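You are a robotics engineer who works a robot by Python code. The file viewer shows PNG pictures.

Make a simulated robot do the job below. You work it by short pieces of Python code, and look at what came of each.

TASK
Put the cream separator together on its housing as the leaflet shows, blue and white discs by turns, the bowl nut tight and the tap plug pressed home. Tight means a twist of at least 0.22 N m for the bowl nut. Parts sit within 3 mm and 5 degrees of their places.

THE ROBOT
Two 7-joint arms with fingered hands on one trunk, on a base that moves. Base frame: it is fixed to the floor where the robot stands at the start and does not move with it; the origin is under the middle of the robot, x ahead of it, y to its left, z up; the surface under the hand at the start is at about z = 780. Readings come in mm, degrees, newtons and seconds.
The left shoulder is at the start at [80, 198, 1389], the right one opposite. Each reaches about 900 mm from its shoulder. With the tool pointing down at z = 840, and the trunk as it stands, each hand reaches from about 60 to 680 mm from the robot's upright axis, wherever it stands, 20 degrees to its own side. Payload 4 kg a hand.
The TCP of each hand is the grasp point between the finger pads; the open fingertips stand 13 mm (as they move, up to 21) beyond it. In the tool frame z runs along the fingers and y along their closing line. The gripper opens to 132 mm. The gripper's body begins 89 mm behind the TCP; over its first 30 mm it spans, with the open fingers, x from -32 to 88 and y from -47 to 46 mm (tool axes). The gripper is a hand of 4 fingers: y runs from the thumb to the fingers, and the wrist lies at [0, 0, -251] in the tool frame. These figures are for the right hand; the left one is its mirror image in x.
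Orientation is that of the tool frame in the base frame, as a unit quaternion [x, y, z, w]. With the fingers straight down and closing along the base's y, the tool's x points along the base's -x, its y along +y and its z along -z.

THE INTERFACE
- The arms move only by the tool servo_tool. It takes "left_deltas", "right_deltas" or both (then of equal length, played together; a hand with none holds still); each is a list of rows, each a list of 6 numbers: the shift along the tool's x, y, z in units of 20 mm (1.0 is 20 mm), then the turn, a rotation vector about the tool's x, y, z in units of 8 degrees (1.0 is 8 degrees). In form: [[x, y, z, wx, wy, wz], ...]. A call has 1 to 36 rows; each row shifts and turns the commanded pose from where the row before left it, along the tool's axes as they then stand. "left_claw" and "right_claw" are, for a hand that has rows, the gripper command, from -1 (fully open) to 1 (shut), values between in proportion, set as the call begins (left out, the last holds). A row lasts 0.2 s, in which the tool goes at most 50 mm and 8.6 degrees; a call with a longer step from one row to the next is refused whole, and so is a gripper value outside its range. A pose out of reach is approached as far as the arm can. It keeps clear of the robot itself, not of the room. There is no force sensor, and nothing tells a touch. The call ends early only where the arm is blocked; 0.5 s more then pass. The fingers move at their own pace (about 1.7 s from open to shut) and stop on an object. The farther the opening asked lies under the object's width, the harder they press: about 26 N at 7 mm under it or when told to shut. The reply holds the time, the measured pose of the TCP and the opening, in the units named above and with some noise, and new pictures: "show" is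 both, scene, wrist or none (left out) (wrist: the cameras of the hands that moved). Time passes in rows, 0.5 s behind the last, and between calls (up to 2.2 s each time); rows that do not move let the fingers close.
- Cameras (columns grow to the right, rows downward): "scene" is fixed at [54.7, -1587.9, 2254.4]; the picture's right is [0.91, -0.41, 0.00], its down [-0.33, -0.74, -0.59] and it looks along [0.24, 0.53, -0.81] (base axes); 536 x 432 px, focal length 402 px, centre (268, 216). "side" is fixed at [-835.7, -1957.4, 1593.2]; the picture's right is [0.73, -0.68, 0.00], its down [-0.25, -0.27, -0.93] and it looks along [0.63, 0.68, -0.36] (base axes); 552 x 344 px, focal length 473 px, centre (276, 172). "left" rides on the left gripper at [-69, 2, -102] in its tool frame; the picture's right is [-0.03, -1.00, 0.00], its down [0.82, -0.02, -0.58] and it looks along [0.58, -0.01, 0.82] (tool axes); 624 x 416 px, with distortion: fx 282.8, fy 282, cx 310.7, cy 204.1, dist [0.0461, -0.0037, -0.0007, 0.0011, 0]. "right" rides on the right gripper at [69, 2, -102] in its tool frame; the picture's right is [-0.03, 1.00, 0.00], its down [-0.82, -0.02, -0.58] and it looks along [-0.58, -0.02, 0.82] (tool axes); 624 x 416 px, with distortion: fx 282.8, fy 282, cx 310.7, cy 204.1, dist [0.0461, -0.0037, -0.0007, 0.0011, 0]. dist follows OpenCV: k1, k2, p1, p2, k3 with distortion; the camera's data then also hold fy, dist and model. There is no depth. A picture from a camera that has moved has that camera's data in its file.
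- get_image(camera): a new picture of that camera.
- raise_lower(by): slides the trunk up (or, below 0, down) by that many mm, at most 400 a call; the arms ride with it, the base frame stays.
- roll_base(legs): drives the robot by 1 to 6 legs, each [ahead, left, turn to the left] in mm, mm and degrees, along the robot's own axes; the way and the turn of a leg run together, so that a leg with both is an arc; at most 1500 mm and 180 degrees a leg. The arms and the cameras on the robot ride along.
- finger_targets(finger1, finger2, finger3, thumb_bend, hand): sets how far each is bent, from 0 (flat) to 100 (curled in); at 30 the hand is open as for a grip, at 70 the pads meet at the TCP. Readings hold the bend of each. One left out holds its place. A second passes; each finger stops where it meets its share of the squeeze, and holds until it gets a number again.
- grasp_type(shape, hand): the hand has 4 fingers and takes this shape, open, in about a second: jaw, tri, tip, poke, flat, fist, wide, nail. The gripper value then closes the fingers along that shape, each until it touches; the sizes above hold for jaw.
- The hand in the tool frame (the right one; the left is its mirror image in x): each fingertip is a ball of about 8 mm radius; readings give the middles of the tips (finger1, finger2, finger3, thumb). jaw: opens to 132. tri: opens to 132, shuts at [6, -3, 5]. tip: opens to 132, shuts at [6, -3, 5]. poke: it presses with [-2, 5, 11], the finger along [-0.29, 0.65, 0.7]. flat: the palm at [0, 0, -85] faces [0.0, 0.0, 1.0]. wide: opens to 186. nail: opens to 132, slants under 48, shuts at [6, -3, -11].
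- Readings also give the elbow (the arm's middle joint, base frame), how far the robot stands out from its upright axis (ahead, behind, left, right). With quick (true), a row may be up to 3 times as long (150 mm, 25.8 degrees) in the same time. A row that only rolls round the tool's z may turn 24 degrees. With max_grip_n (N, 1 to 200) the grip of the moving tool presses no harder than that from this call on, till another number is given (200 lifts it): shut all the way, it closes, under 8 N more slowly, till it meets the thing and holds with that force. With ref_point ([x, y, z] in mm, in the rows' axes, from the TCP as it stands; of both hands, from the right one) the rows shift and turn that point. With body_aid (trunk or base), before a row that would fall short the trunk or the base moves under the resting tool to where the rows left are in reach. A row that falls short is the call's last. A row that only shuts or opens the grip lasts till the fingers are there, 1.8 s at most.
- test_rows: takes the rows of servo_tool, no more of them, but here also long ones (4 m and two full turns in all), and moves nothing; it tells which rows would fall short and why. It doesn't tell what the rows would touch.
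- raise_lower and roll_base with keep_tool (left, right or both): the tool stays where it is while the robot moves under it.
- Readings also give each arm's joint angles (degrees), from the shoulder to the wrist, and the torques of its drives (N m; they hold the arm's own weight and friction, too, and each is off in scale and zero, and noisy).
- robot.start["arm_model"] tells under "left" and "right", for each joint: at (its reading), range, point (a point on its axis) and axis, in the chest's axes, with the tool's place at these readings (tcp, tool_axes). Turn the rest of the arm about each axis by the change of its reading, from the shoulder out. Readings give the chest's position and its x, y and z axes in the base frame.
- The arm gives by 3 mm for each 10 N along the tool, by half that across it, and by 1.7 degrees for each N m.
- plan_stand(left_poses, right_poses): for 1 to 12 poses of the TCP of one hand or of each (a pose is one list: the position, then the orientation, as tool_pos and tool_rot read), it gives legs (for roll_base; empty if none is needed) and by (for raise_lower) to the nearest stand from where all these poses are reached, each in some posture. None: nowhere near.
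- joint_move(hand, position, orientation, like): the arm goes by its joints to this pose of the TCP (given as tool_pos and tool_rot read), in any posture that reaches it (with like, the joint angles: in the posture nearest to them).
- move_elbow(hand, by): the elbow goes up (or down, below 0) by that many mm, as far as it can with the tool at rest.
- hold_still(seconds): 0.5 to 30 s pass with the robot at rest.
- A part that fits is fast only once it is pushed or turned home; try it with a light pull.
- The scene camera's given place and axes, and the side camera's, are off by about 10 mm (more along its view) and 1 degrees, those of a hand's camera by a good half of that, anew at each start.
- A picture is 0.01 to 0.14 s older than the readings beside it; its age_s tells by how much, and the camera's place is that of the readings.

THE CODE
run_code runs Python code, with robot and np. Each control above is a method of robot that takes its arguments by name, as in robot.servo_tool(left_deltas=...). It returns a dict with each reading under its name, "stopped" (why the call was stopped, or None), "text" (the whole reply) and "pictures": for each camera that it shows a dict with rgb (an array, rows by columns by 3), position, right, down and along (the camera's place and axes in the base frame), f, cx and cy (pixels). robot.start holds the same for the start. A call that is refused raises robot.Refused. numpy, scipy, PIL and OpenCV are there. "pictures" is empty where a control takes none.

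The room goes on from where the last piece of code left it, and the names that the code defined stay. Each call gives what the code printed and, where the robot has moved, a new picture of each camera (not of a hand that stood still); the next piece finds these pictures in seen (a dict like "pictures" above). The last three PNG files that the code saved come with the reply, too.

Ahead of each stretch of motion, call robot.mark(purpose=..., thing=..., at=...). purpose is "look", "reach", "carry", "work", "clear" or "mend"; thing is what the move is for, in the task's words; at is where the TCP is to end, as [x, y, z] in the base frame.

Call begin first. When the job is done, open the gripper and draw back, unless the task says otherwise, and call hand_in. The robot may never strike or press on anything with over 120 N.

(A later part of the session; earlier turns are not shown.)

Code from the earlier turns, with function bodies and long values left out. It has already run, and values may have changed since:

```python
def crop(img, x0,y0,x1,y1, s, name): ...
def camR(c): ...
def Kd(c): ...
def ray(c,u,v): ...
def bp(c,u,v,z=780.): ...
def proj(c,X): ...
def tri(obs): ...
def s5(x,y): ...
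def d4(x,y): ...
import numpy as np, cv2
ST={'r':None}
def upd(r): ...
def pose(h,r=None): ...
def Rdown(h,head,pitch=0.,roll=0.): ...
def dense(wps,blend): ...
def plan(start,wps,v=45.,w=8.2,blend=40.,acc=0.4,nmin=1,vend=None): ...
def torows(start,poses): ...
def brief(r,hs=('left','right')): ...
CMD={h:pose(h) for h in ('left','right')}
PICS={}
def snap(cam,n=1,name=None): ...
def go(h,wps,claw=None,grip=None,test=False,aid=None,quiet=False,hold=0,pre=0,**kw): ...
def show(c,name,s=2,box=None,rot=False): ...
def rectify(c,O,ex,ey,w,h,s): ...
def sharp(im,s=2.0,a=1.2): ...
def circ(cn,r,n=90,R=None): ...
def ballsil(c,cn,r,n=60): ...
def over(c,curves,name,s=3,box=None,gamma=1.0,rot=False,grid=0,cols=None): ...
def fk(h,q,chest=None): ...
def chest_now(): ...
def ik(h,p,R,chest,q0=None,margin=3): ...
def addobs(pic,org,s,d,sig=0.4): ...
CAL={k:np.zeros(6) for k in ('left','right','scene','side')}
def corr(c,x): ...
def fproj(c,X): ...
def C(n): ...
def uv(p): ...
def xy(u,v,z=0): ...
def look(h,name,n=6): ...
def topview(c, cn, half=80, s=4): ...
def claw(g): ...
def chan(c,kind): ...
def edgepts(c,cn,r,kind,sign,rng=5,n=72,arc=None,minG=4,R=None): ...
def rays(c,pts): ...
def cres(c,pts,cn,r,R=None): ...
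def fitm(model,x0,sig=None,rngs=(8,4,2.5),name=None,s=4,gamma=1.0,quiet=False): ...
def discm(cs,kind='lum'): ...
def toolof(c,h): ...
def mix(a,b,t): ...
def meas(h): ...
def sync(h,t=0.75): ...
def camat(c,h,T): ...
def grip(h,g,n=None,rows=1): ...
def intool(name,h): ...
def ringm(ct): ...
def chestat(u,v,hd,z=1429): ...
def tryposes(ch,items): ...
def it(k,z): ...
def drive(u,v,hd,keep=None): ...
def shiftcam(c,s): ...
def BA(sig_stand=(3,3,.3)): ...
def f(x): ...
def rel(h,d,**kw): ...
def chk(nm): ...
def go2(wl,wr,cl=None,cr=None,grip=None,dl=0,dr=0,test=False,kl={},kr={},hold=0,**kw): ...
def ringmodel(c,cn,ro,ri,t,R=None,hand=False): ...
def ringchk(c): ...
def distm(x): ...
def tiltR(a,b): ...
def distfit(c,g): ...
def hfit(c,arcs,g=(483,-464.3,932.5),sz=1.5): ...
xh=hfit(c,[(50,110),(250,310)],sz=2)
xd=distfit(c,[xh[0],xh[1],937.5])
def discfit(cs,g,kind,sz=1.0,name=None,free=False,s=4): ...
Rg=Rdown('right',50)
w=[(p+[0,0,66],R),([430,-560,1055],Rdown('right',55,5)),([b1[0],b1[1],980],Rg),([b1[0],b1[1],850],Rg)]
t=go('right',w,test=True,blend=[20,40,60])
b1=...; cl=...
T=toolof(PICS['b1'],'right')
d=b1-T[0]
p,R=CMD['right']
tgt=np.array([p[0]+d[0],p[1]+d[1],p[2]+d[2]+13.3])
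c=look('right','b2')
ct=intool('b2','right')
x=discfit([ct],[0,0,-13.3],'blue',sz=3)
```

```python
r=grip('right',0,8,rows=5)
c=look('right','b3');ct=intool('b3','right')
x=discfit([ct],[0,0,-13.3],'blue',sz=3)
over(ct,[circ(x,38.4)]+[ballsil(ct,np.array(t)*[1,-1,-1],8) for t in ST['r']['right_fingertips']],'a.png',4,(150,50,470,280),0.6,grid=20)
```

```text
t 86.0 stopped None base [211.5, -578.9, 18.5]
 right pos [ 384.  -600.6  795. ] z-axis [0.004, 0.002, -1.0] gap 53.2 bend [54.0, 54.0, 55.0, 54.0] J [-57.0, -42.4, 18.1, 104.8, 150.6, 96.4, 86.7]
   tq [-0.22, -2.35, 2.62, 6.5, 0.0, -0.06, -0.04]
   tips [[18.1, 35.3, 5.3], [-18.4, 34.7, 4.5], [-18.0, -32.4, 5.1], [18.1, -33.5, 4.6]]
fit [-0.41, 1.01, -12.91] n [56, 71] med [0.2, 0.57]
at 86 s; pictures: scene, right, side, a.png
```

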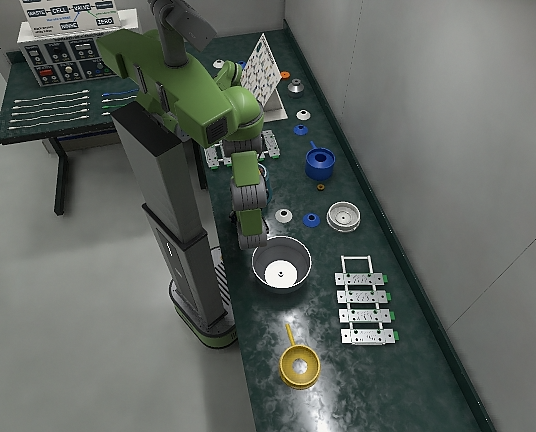

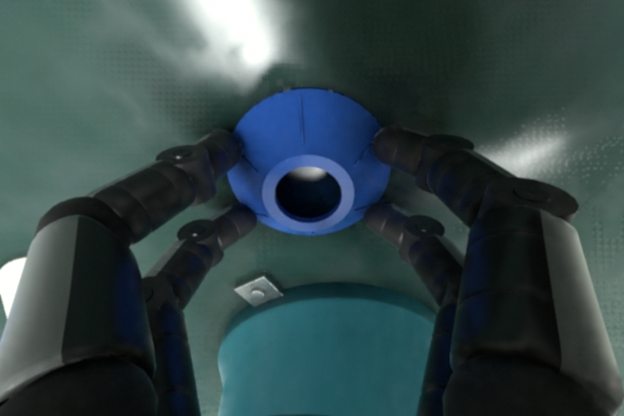

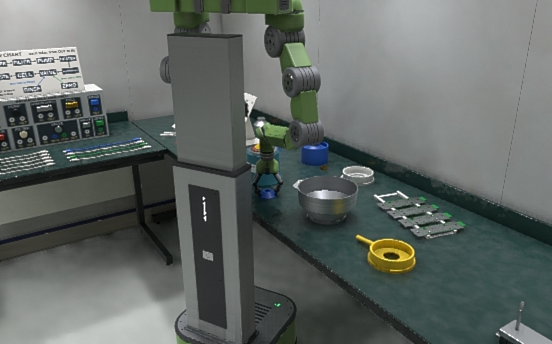

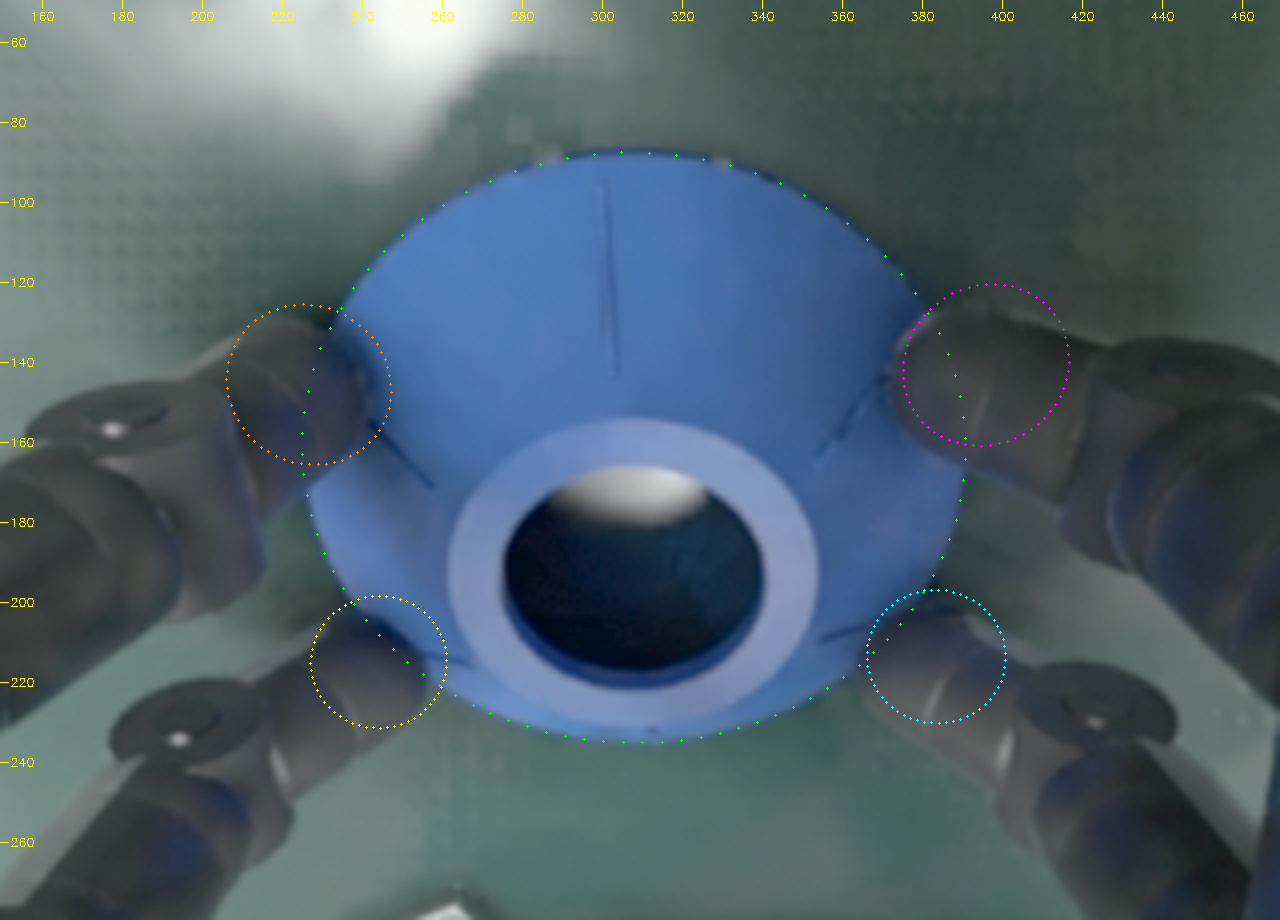

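```python
robot.mark(purpose='carry',thing='blue disc',at=[483,-464,955])
rel('right',[0,0,25],v=6)
print(ST['r']['right_fingertips'])
c=look('right','b4');ct=intool('b4','right')
x=discfit([ct],[0,1,-13.3],'blue',sz=5)
over(ct,[circ(x,38.4)],'a.png',4,(150,50,470,280),0.6,grid=20)
```

```text
rows 7 err [-0.83 -0.55 -1.58] [ 0.1  -0.21 -0.35]
t 87.9 stopped None base [211.5, -578.9, 18.5]
 right pos [ 382.8 -601.7  818.3] z-axis [0.004, 0.002, -1.0] gap 14.7 bend [65.0, 65.0, 66.0, 66.0] J [-57.5, -44.8, 20.4, 108.5, 148.5, 101.2, 85.1]
   tq [-0.47, -2.47, 3.15, 6.8, 0.03, -0.13, -0.1]
[[17.6, 14.9, 5.1], [-17.2, 15.8, 5.2], [-18.7, -14.9, 4.8], [18.3, -15.8, 6.4]]
fit [2.76, 0.19, -13.67] n [16, 33] med [0.89, 0.5]
at 88 s; pictures: scene, right, side, a.png
```

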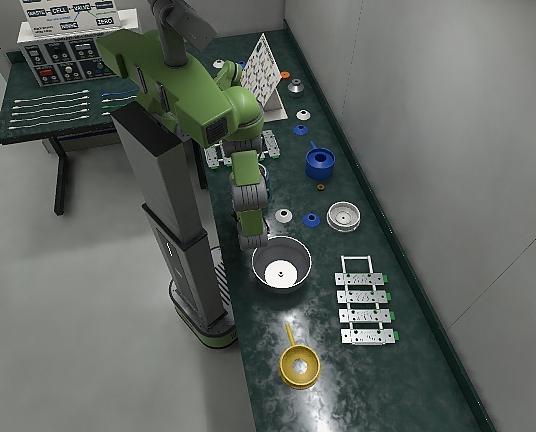

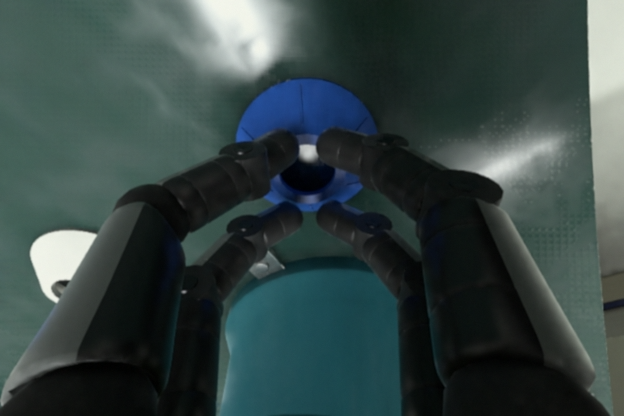

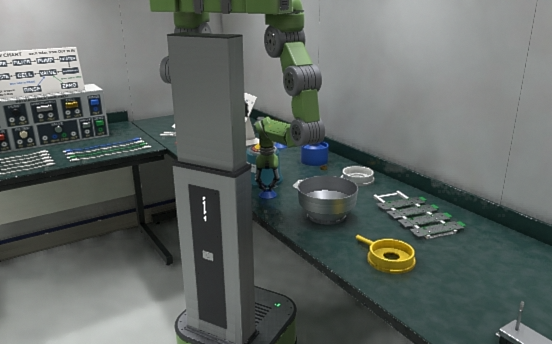

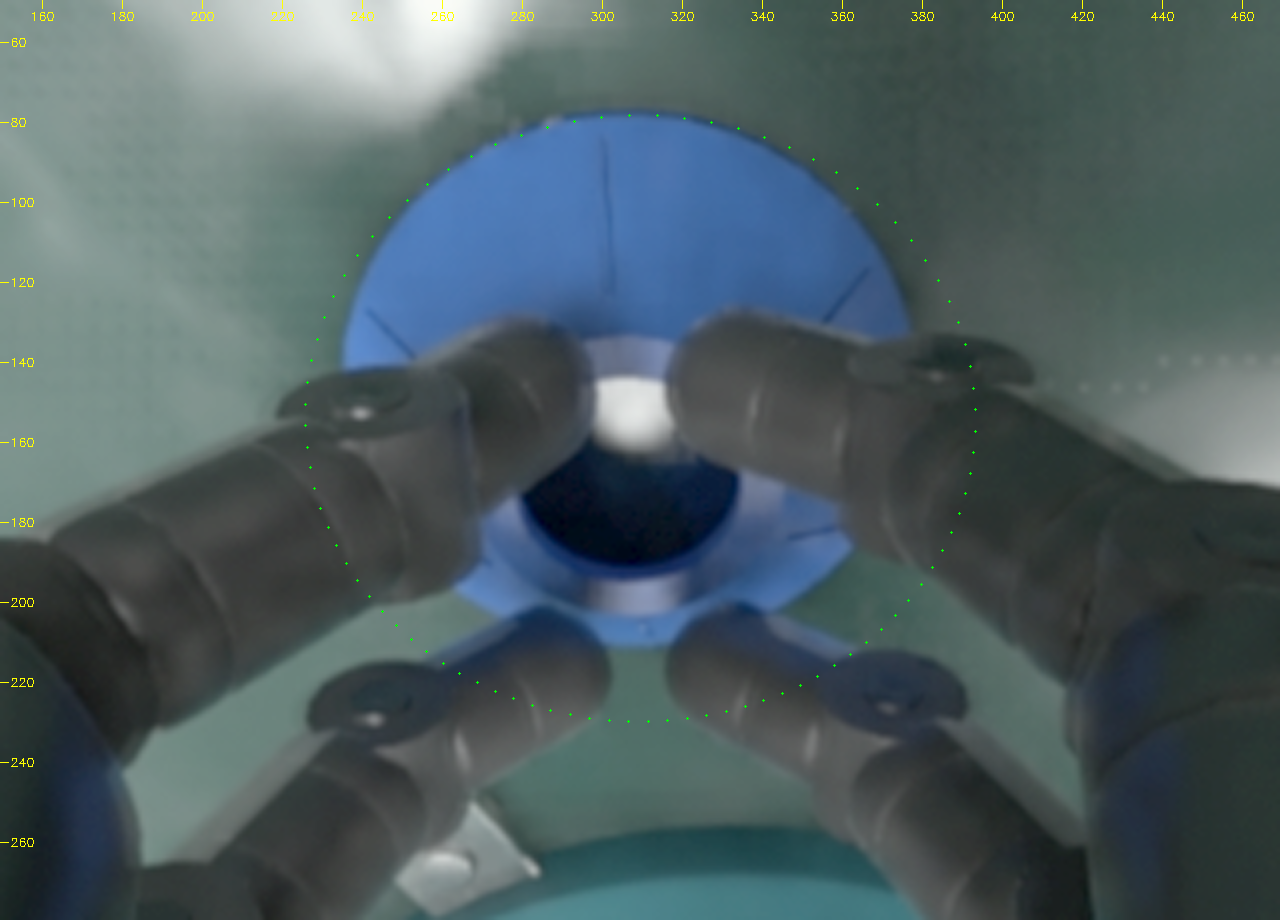

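```python
robot.mark(purpose='mend',thing='blue disc',at=[384,-601,790])
r=upd(robot.grasp_type(shape='nail',hand='right'));print(r['right_fingertips'],r['right_bend'],r['right_finger_gap'])
r=grip('right',68)
c=look('right','b5');ct=intool('b5','right')
x=discfit([ct],[0,1,-37],'blue',sz=5)
over(ct,[circ(x,38.4)]+[ballsil(ct,np.array(t)*[1,-1,-1],8) for t in ST['r']['right_fingertips']],'a.png',3,(80,50,540,330),0.55,grid=20)
```

```text
[[18.2, 71.4, 6.8], [-17.7, 70.6, 7.3], [-18.7, -70.6, 7.2], [17.4, -70.2, 7.3]] [32.0, 32.0, 32.0, 32.0] 124.9
t 91.2 stopped None base [211.5, -578.9, 18.5]
 right pos [ 382.8 -601.7  818.3] z-axis [0.004, 0.002, -1.0] gap 68.5 bend [50.0, 50.0, 50.0, 46.0] J [-57.5, -44.8, 20.4, 108.5, 148.5, 101.2, 85.0]
   tq [-0.64, -2.6, 3.41, 7.17, -0.01, -0.08, -0.06]
   tips [[18.0, 41.3, 3.3], [-17.5, 41.0, 2.2], [-18.3, -41.0, 3.0], [17.6, -41.9, 3.5]]
fit [-1.64, 1.9, -36.93] n [71, 62] med [0.15, 0.4]
at 91 s; pictures: scene, right, side, a.png
```

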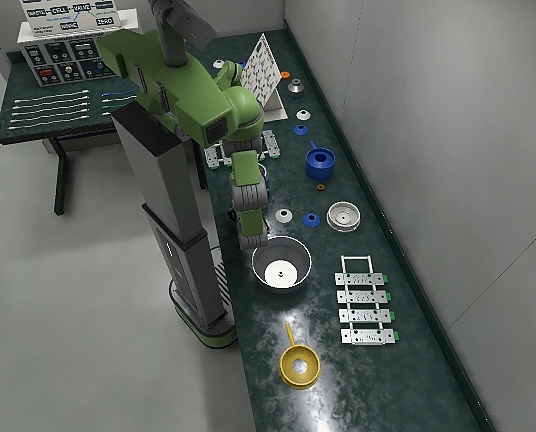

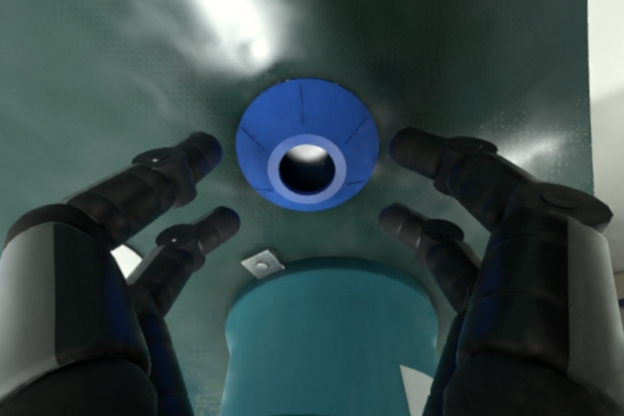

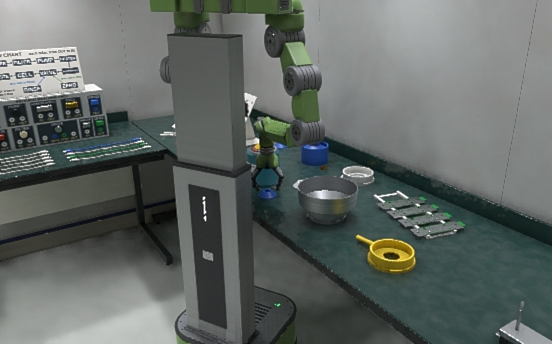

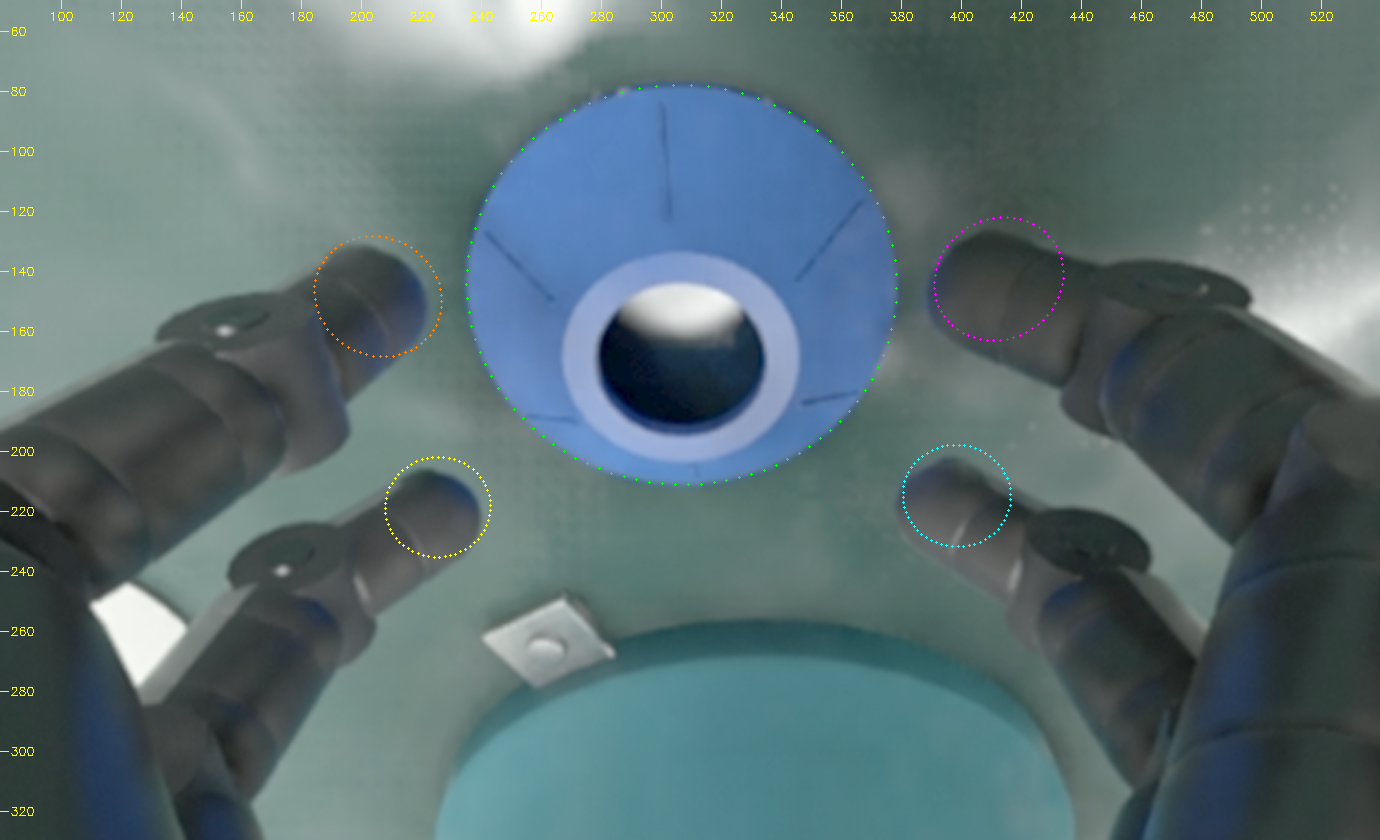

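```python
CAL['right'][0]+=1.3
ct=intool('b5','right');x=discfit([ct],[0,1,-37],'blue',sz=5)
p,R=CMD['right'];d=R.apply(x*[1,-1,-1])
tgt=p+[d[0],d[1],0];tgt[2]=790.3
go('right',[(tgt+[0,0,22],R,8),(tgt,R,6)],v=8,blend=3,hold=1)
print(ST['r']['right_fingertips'])
r=grip('right',0,6,rows=4)
c=look('right','b6');ct=intool('b6','right')
x=discfit([ct],[0,0,-11],'blue',sz=3)
over(ct,[circ(x,38.4)]+[ballsil(ct,np.array(t)*[1,-1,-1],8) for t in ST['r']['right_fingertips']],'a.png',4,(150,50,470,280),0.6,grid=20)
```

```text
fit [-1.67, 0.6, -36.93] n [71, 62] med [0.15, 0.4]
rows 8 err [0.34 0.45 1.3 ] [ 0.15 -0.06 -0.35]
t 92.8 stopped None base [211.5, -578.9, 18.5]
 right pos [ 385.5 -599.8  791.6] z-axis [0.001, 0.003, -1.0] gap 67.4 bend [50.0, 50.0, 50.0, 45.0] J [-56.7, -41.7, 17.7, 103.9, 151.0, 95.7, 86.7]
   tq [-0.22, -2.55, 2.96, 6.59, 0.05, -0.18, -0.03]
[[18.2, 42.1, 1.4], [-17.9, 42.6, 1.8], [-18.8, -42.0, 3.5], [17.6, -41.9, 3.5]]
t 95.3 stopped None base [211.5, -578.9, 18.5]
 right pos [ 385.8 -600.2  792.6] z-axis [0.0, 0.004, -1.0] gap 39.6 bend [61.0, 66.0, 70.0, 40.0] J [-56.7, -41.9, 17.9, 104.2, 150.9, 95.8, 86.7]
   tq [-0.76, -3.59, 2.62, 5.51, 0.4, 0.16, -0.07]
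   tips [[17.6, 29.6, -11.4], [-17.9, 22.3, -11.4], [-17.7, -17.2, -9.8], [17.8, -33.4, -8.4]]
fit [2.23, -1.7, -15.07] n [30, 63] med [0.92, 1.17]
at 97 s; pictures: scene, right, side, a.png
```

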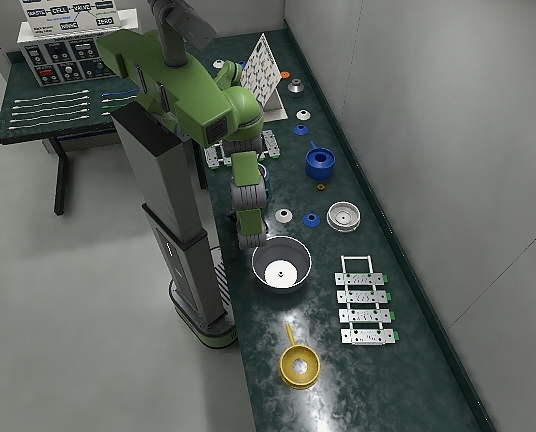

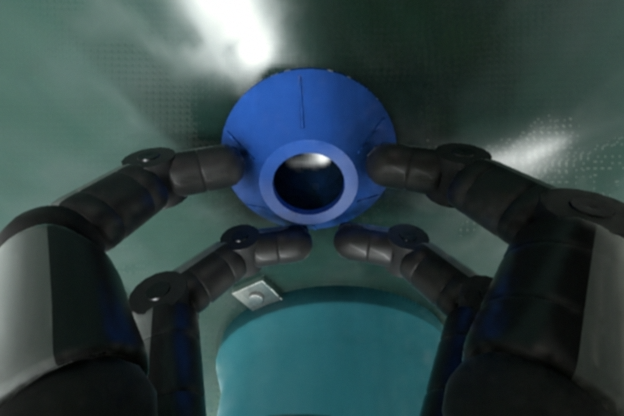

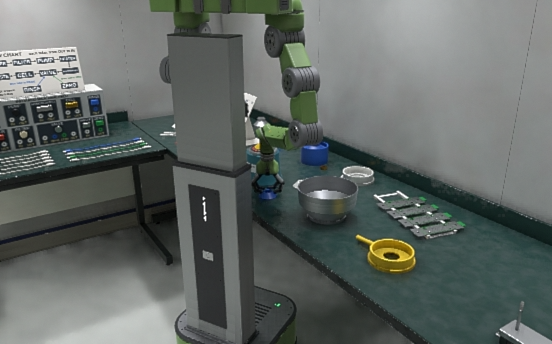

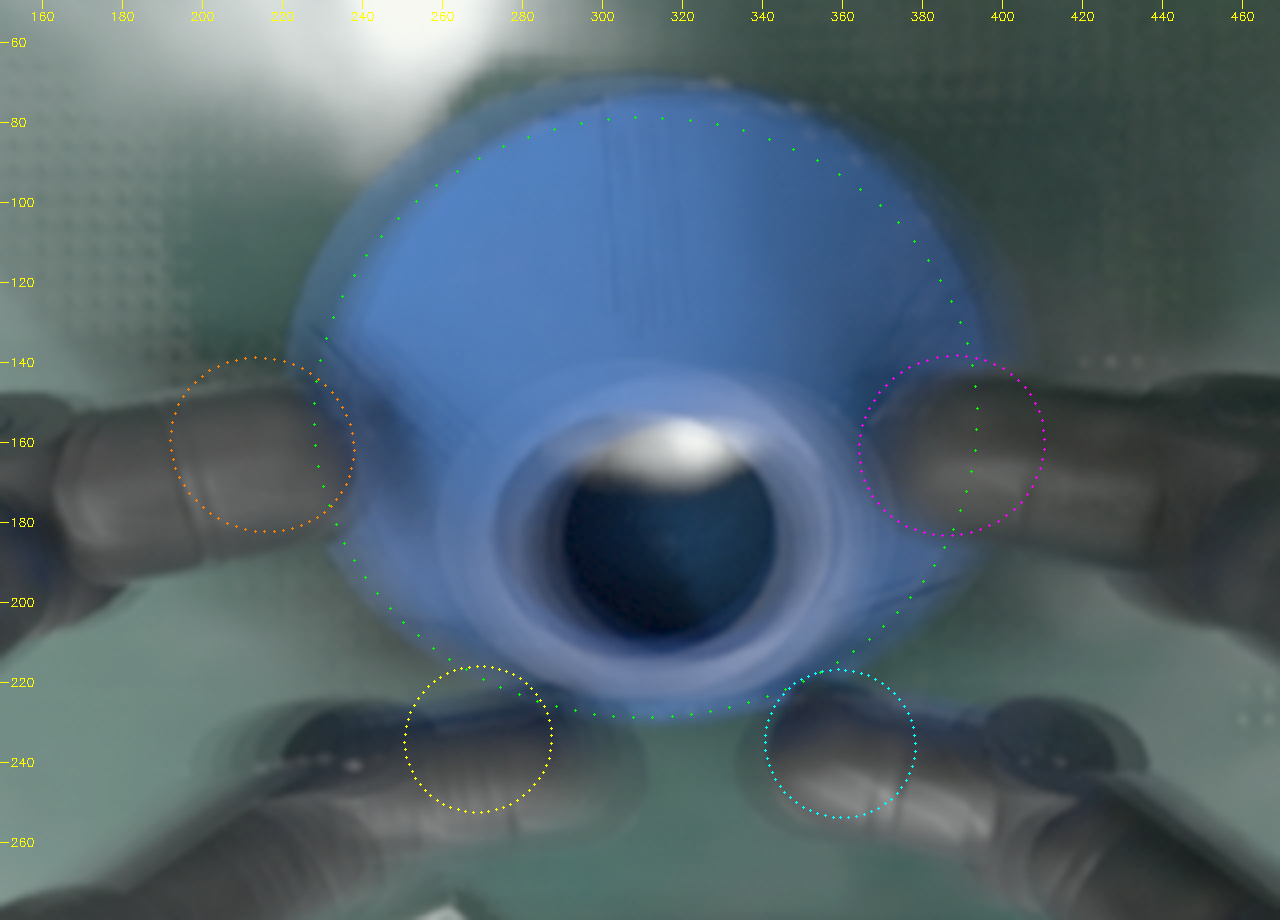

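```python
r=upd(robot.hold_still(seconds=0.5));brief(r,('right',));print(r['right_fingertips'])
c=look('right','b7',2);ct=intool('b7','right')
def discfit_t(c,g,kind,sz=4,st=8,arc=None,name=None,rngs=(10,6,3,2)):
    def m(x):
        R=tiltR(x[3],x[4]);top=x[:3]+R.apply([0,0,19.3])
        return [(c,x[:3],38.4,kind,1,arc,R),(c,top,13.5,'b' if kind=='blue' else 'lum',-1,(-90,90),R)]
    return fitm(m,list(g)+[0,0],sig=[8,8,sz,st,st],rngs=rngs,name=name)
x=discfit_t(ct,[7,0,-11],'blue',arc=[(-60,60),(100,130),(230,260)])
over(ct,[circ(x[:3],38.4,90,tiltR(*x[3:]))]+[ballsil(ct,np.array(t)*[1,-1,-1],8) for t in ST['r']['right_fingertips']],'a.png',4,(150,30,470,280),0.6,grid=20)
over(look('side','side3',4),[],'b.png',12,(235,155,305,215),0.7)
```

```text
t 97.4 stopped None base [211.4, -578.9, 18.5]
 right pos [ 383.9 -599.2  792.4] z-axis [-0.001, 0.002, -1.0] gap 35.7 bend [62.0, 71.0, 78.0, 40.0] J [-56.6, -41.7, 17.8, 103.9, 151.0, 95.7, 86.6]
   tq [0.05, -2.2, 2.97, 5.9, -0.17, -0.17, -0.07]
[[17.5, 27.9, -12.1], [-18.3, 16.4, -13.0], [-18.7, -3.4, -13.7], [18.6, -29.1, -11.2]]
fit [6.91, 0.69, -9.59, 0.22, 1.09] n [31, 33] med [0.15, 0.43]
at 97 s; pictures: scene, side, a.png, b.png
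```

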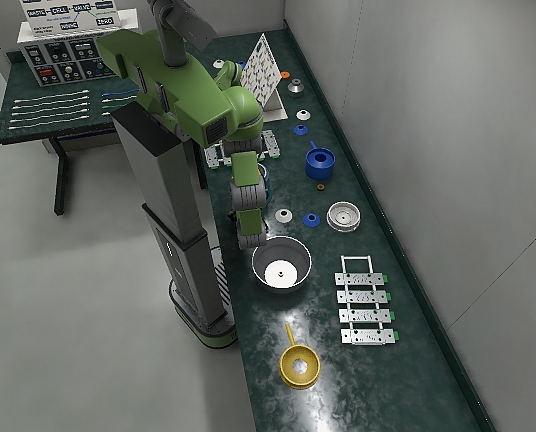

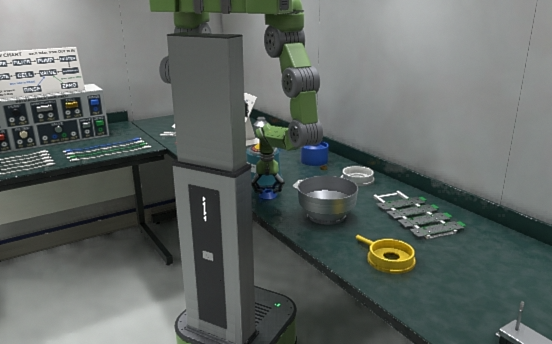

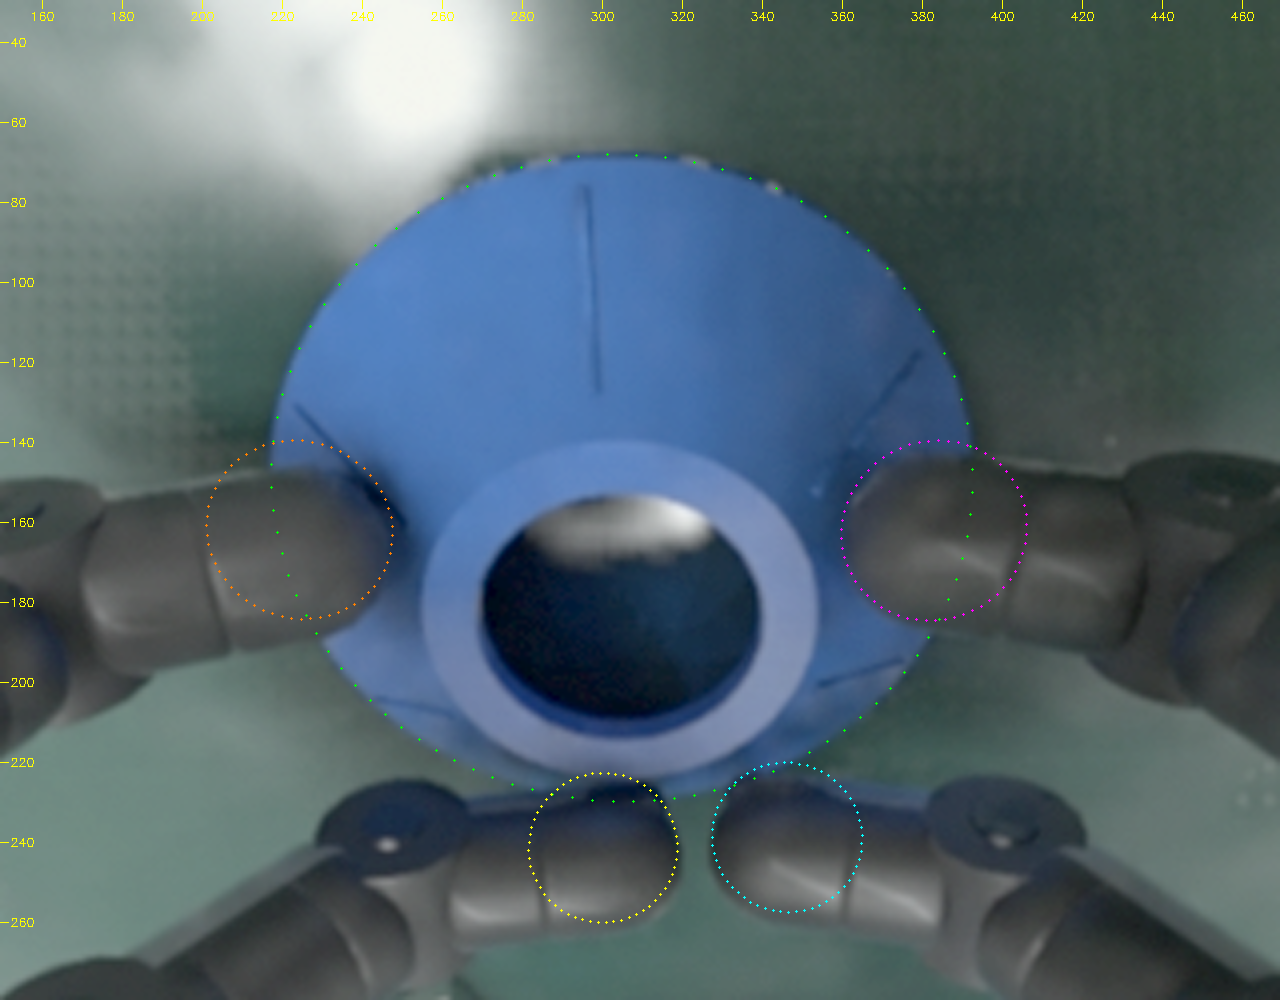

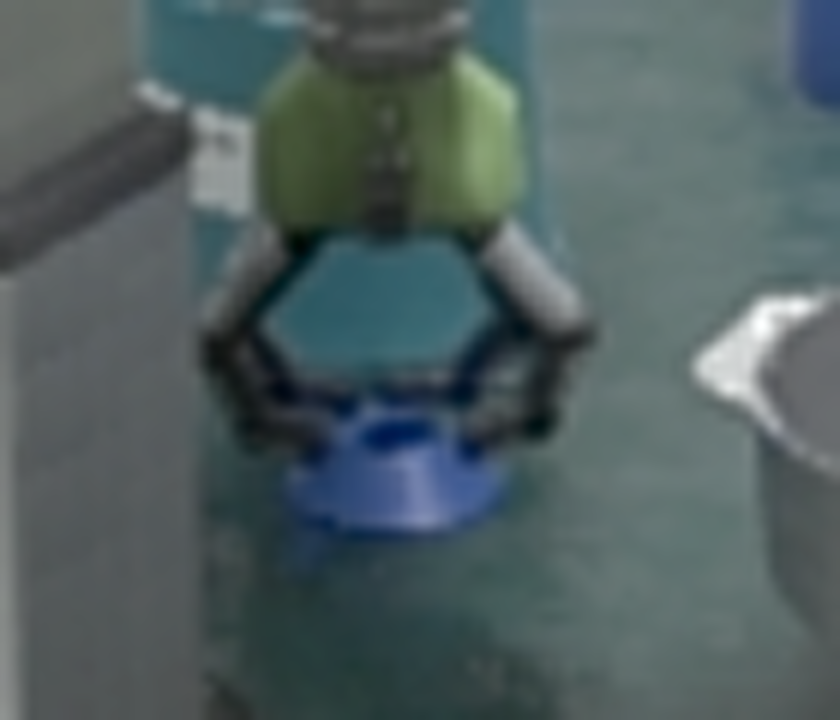

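```python
def bpx(ct,u,v,x):
    r=ray(ct,u,v);o=ct['position'];X=o+r*(x-o[0])/r[0];return X*[1,-1,-1]
ct=intool('b5','right')
caps={'nail68':[((472,146),(451,230)),((154,157),(173,235)),(41.2,3)],
      'jaw53':[((446,141),(423,226)),((177,153),(193,230)),(34,5)],
      'nail42':[((456,153),None),((153,158),None),(28.5,-11.7)]}
for w in (8,10,12):
  for k,(a,b,t) in caps.items():
    o=[]
    for f,rr in (a,b):
        o.append(bpx(ct,*f,18+w)[1:]); 
        if rr: o.append(bpx(ct,*rr,-18+w)[1:])
    o=np.array(o);m=np.array([np.abs(o[:,0]).mean(),o[:,1].mean()]);d=m-np.array(t)
    print(w,k,o.round(1).tolist(),'len %.1f slant %.0f'%(np.hypot(*d),np.degrees(np.arctan2(d[0],-d[1]))))
over(C('b7'),[],'a.png',9,(330,120,490,290),0.5,grid=10)
over(C('d4'),[],'b.png',9,(320,110,480,280),0.5,grid=10)
over(C('h5'),[],'c.png',10,(300,330,440,416),0.5,grid=10)
```

```text
8 nail68 [[53.4, -19.1], [56.6, -18.0], [-47.4, -21.5], [-54.0, -17.8]] len 25.0 slant 28
8 jaw53 [[47.1, -14.5], [46.7, -15.3], [-41.3, -18.8], [-47.0, -15.0]] len 23.9 slant 29
8 nail42 [[46.6, -23.8], [-47.4, -22.3]] len 21.7 slant 59
10 nail68 [[50.8, -23.5], [55.2, -20.3], [-44.8, -25.8], [-52.5, -20.1]] len 27.2 slant 21
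10 jaw53 [[44.9, -19.1], [45.5, -17.7], [-39.0, -23.2], [-45.7, -17.4]] len 26.2 slant 22
10 nail42 [[44.4, -27.9], [-44.8, -26.5]] len 22.3 slant 46
12 nail68 [[48.3, -27.9], [53.8, -22.6], [-42.2, -30.1], [-51.0, -22.5]] len 29.8 slant 15
12 jaw53 [[42.6, -23.8], [44.4, -20.1], [-36.7, -27.6], [-44.3, -19.8]] len 28.9 slant 16
12 nail42 [[42.1, -32.1], [-42.2, -30.7]] len 24.0 slant 35
at 97 s; pictures: a.png, b.png, c.png
```

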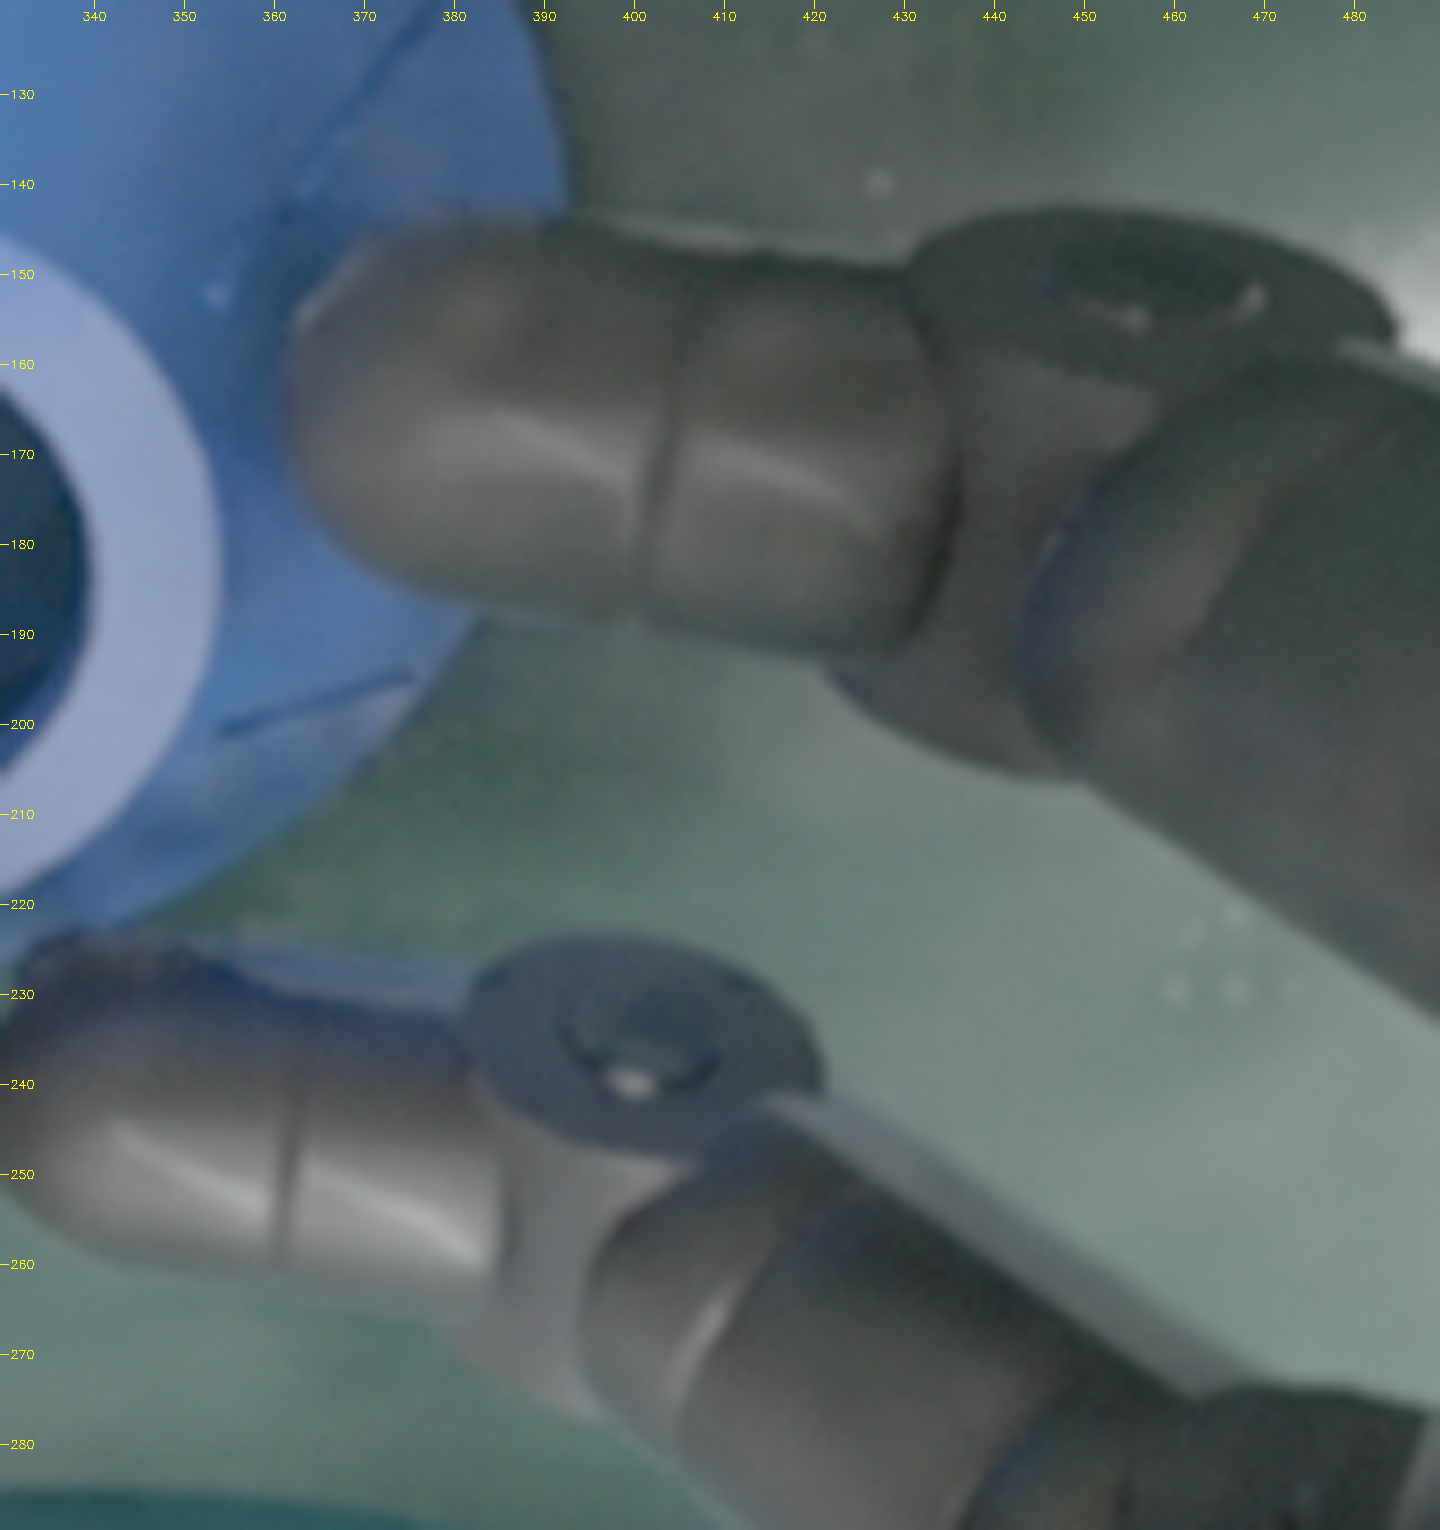

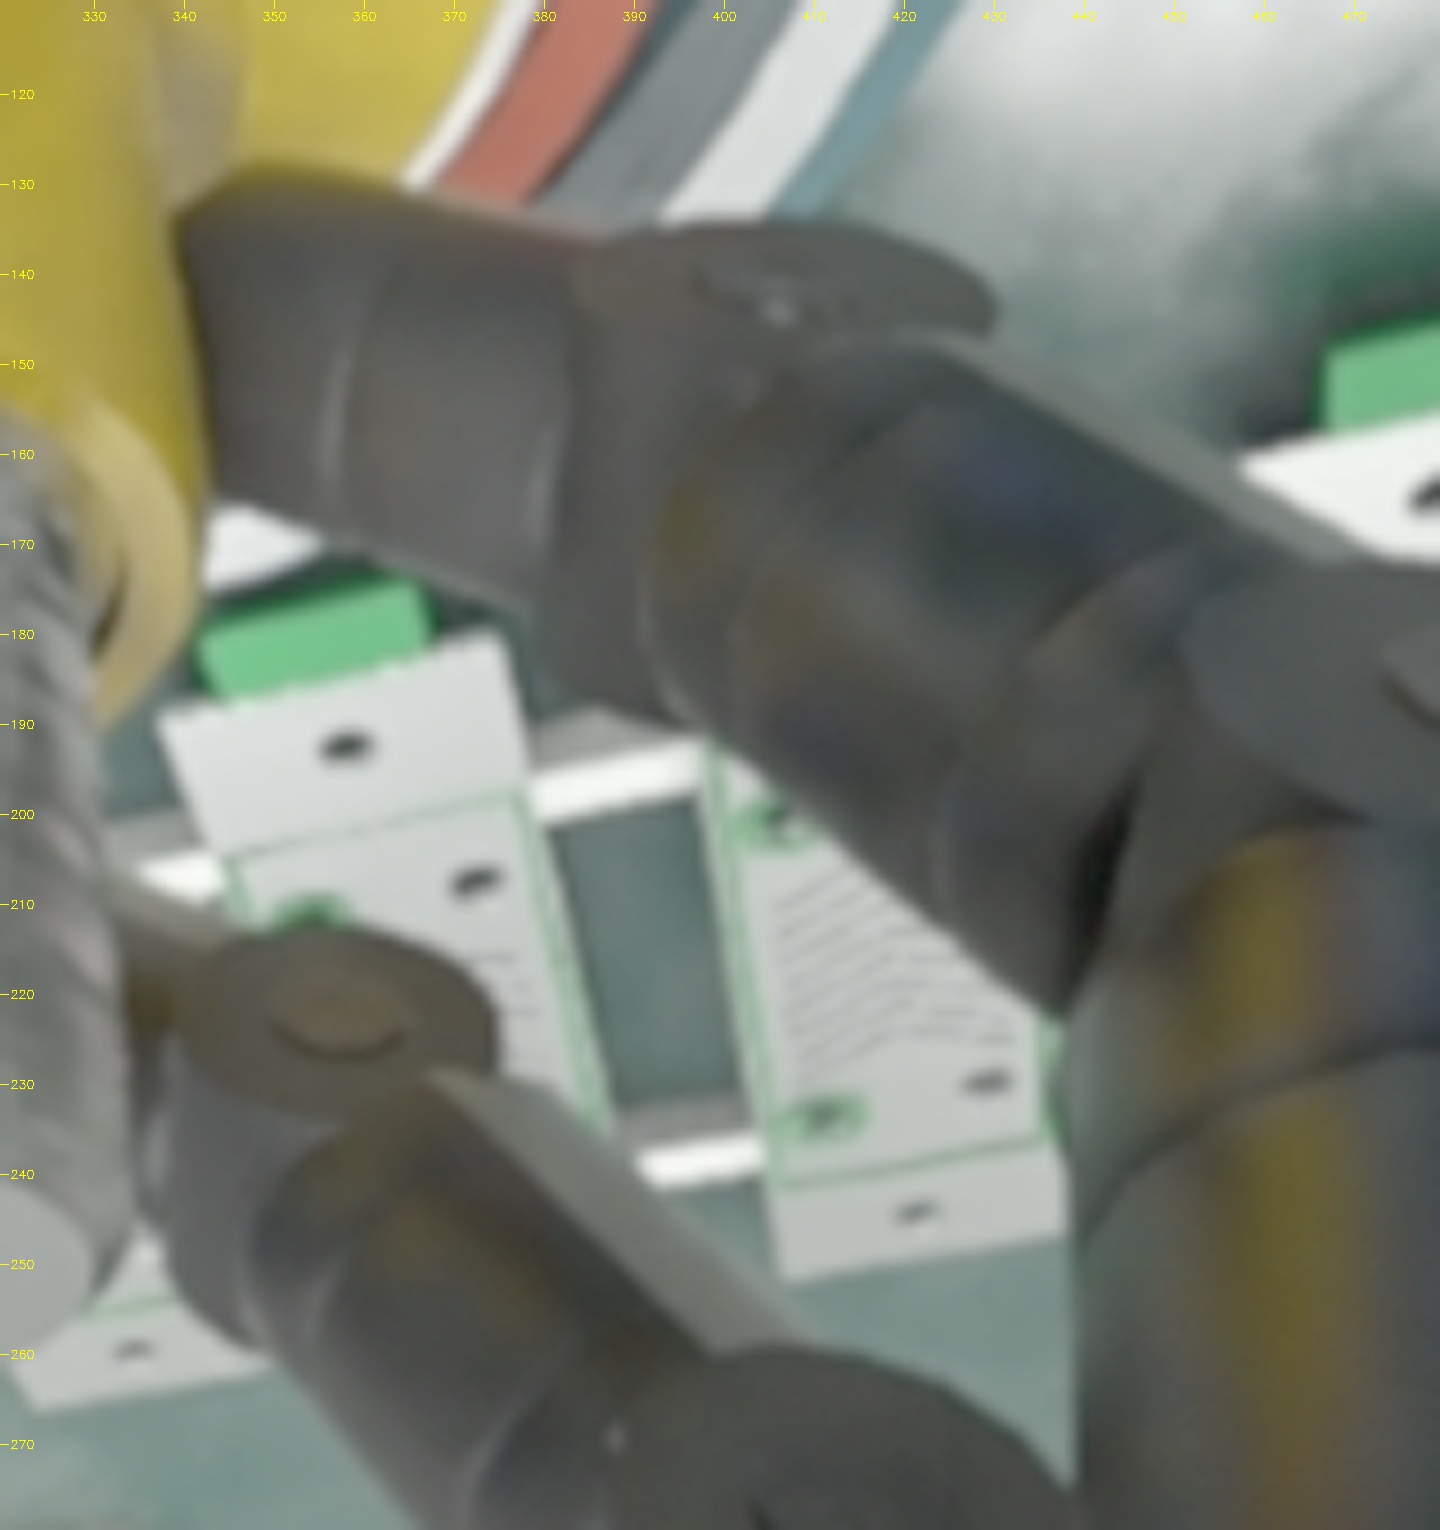

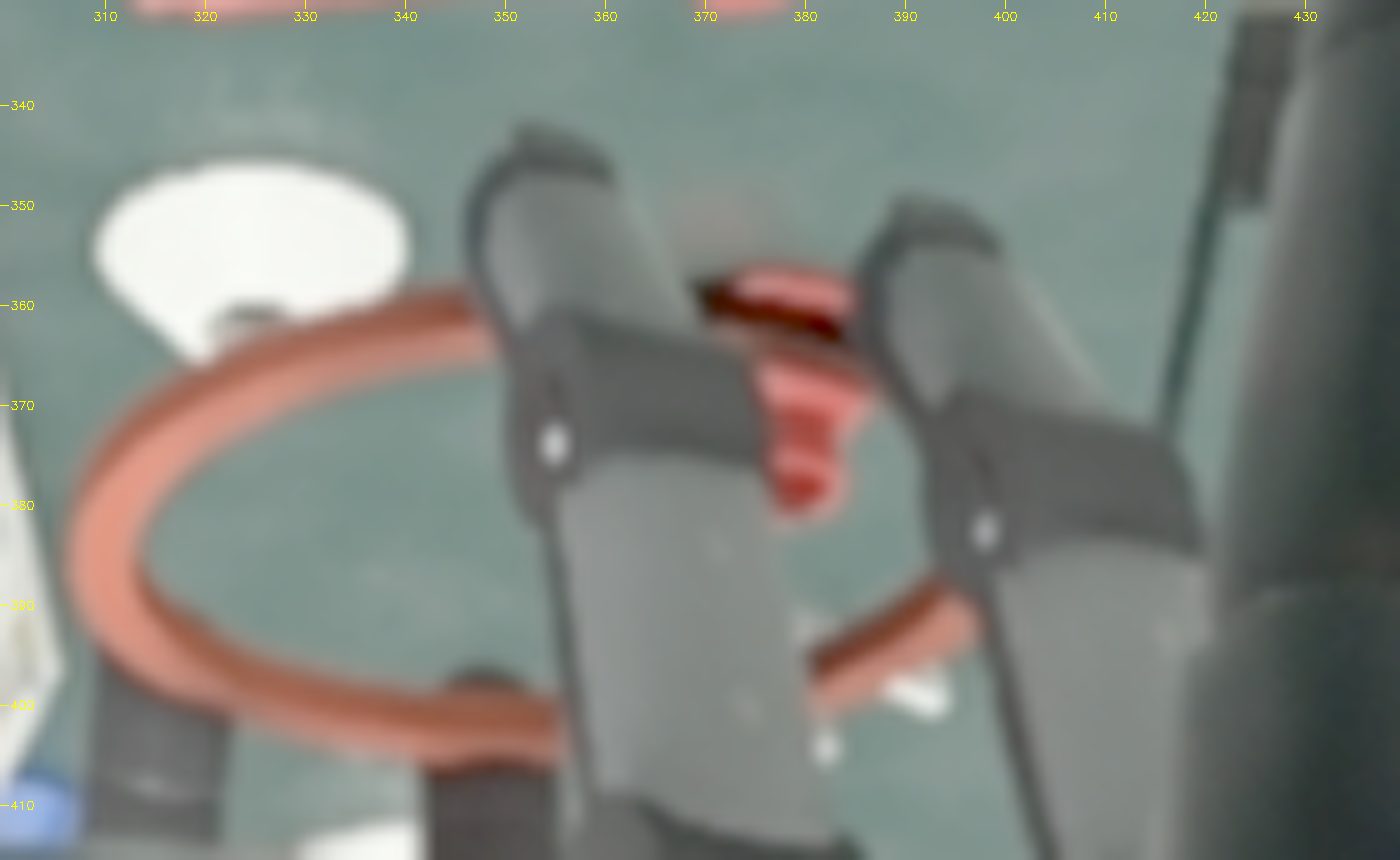

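```python
def scoop(h,c,head,roll,yB,hB,tip=(31.5,-10.5)):
    """pose with the middle of the two +y fingertips yB beside and hB above the point c; that side rolled down"""
    sg=1 if h=='right' else -1
    R=Rdown(h,head,0,-roll*sg)
    side=Rdown(h,head).apply([0,1,0])
    return np.array(c,float)+side*yB+[0,0,hB]-R.apply([0,tip[0],tip[1]]),R
T=meas('right');x=np.array([6.9,0.7,-9.6]);cd=T[0]+T[1].apply(x*[1,-1,-1]);print(cd);cd[2]=780.5
w=[(CMD['right'][0]+[0,0,22],CMD['right'][1])]
go('right',w,v=15,quiet=True)
go('right',[scoop('right',cd,50,18,47,28)],claw=claw(47),v=15,hold=3)
print(ST['r']['right_fingertips'],sync('right',.5))
c=look('right','b8',4)
x=discfit_t(c,cd+[0,0,1],'blue',st=.1,sz=2,arc=[(-60,60),(120,240)])
T=toolof(PICS['b8'],'right');tp=T[0]+T[1].apply(ST['r']['right_fingertips']);print(tp-x[:3])
over(c,[circ(x[:3],38.4)]+[ballsil(c,t,8) for t in tp],'a.png',4,(150,30,500,280),0.6,grid=20)
```

```text
[ 380.66 -605.44  781.1 ]
rows 8 err [-0.19  2.07 -0.15] [ 0.21  0.06 -0.28]
t 100.8 stopped None base [211.5, -578.9, 18.5]
 right pos [ 369.9 -594.5  808.1] z-axis [0.235, -0.196, -0.952] gap 48.0 bend [59.0, 59.0, 60.0, 42.0] J [-81.9, -35.7, 22.8, 96.6, 127.5, 120.5, 99.5]
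   tq [-0.03, -0.6, 4.15, 6.45, -0.14, -0.07, -0.08]
[[18.4, 31.9, -10.8], [-18.5, 30.5, -11.4], [-18.1, -30.9, -11.8], [17.7, -30.9, -10.8]] (array([ 0.44,  1.76, -0.79]), array([ 0.17,  0.11, -0.32]))
fit [383.19, -604.68, 780.37, 0.02, -0.74] n [44, 36] med [0.17, 0.14]
[[-49.61  17.33  26.98]
 [-24.84  44.71  27.98]
 [ 19.36   6.63  47.12]
 [ -3.59 -20.85  46.17]]
at 101 s; pictures: scene, right, side, a.png
```

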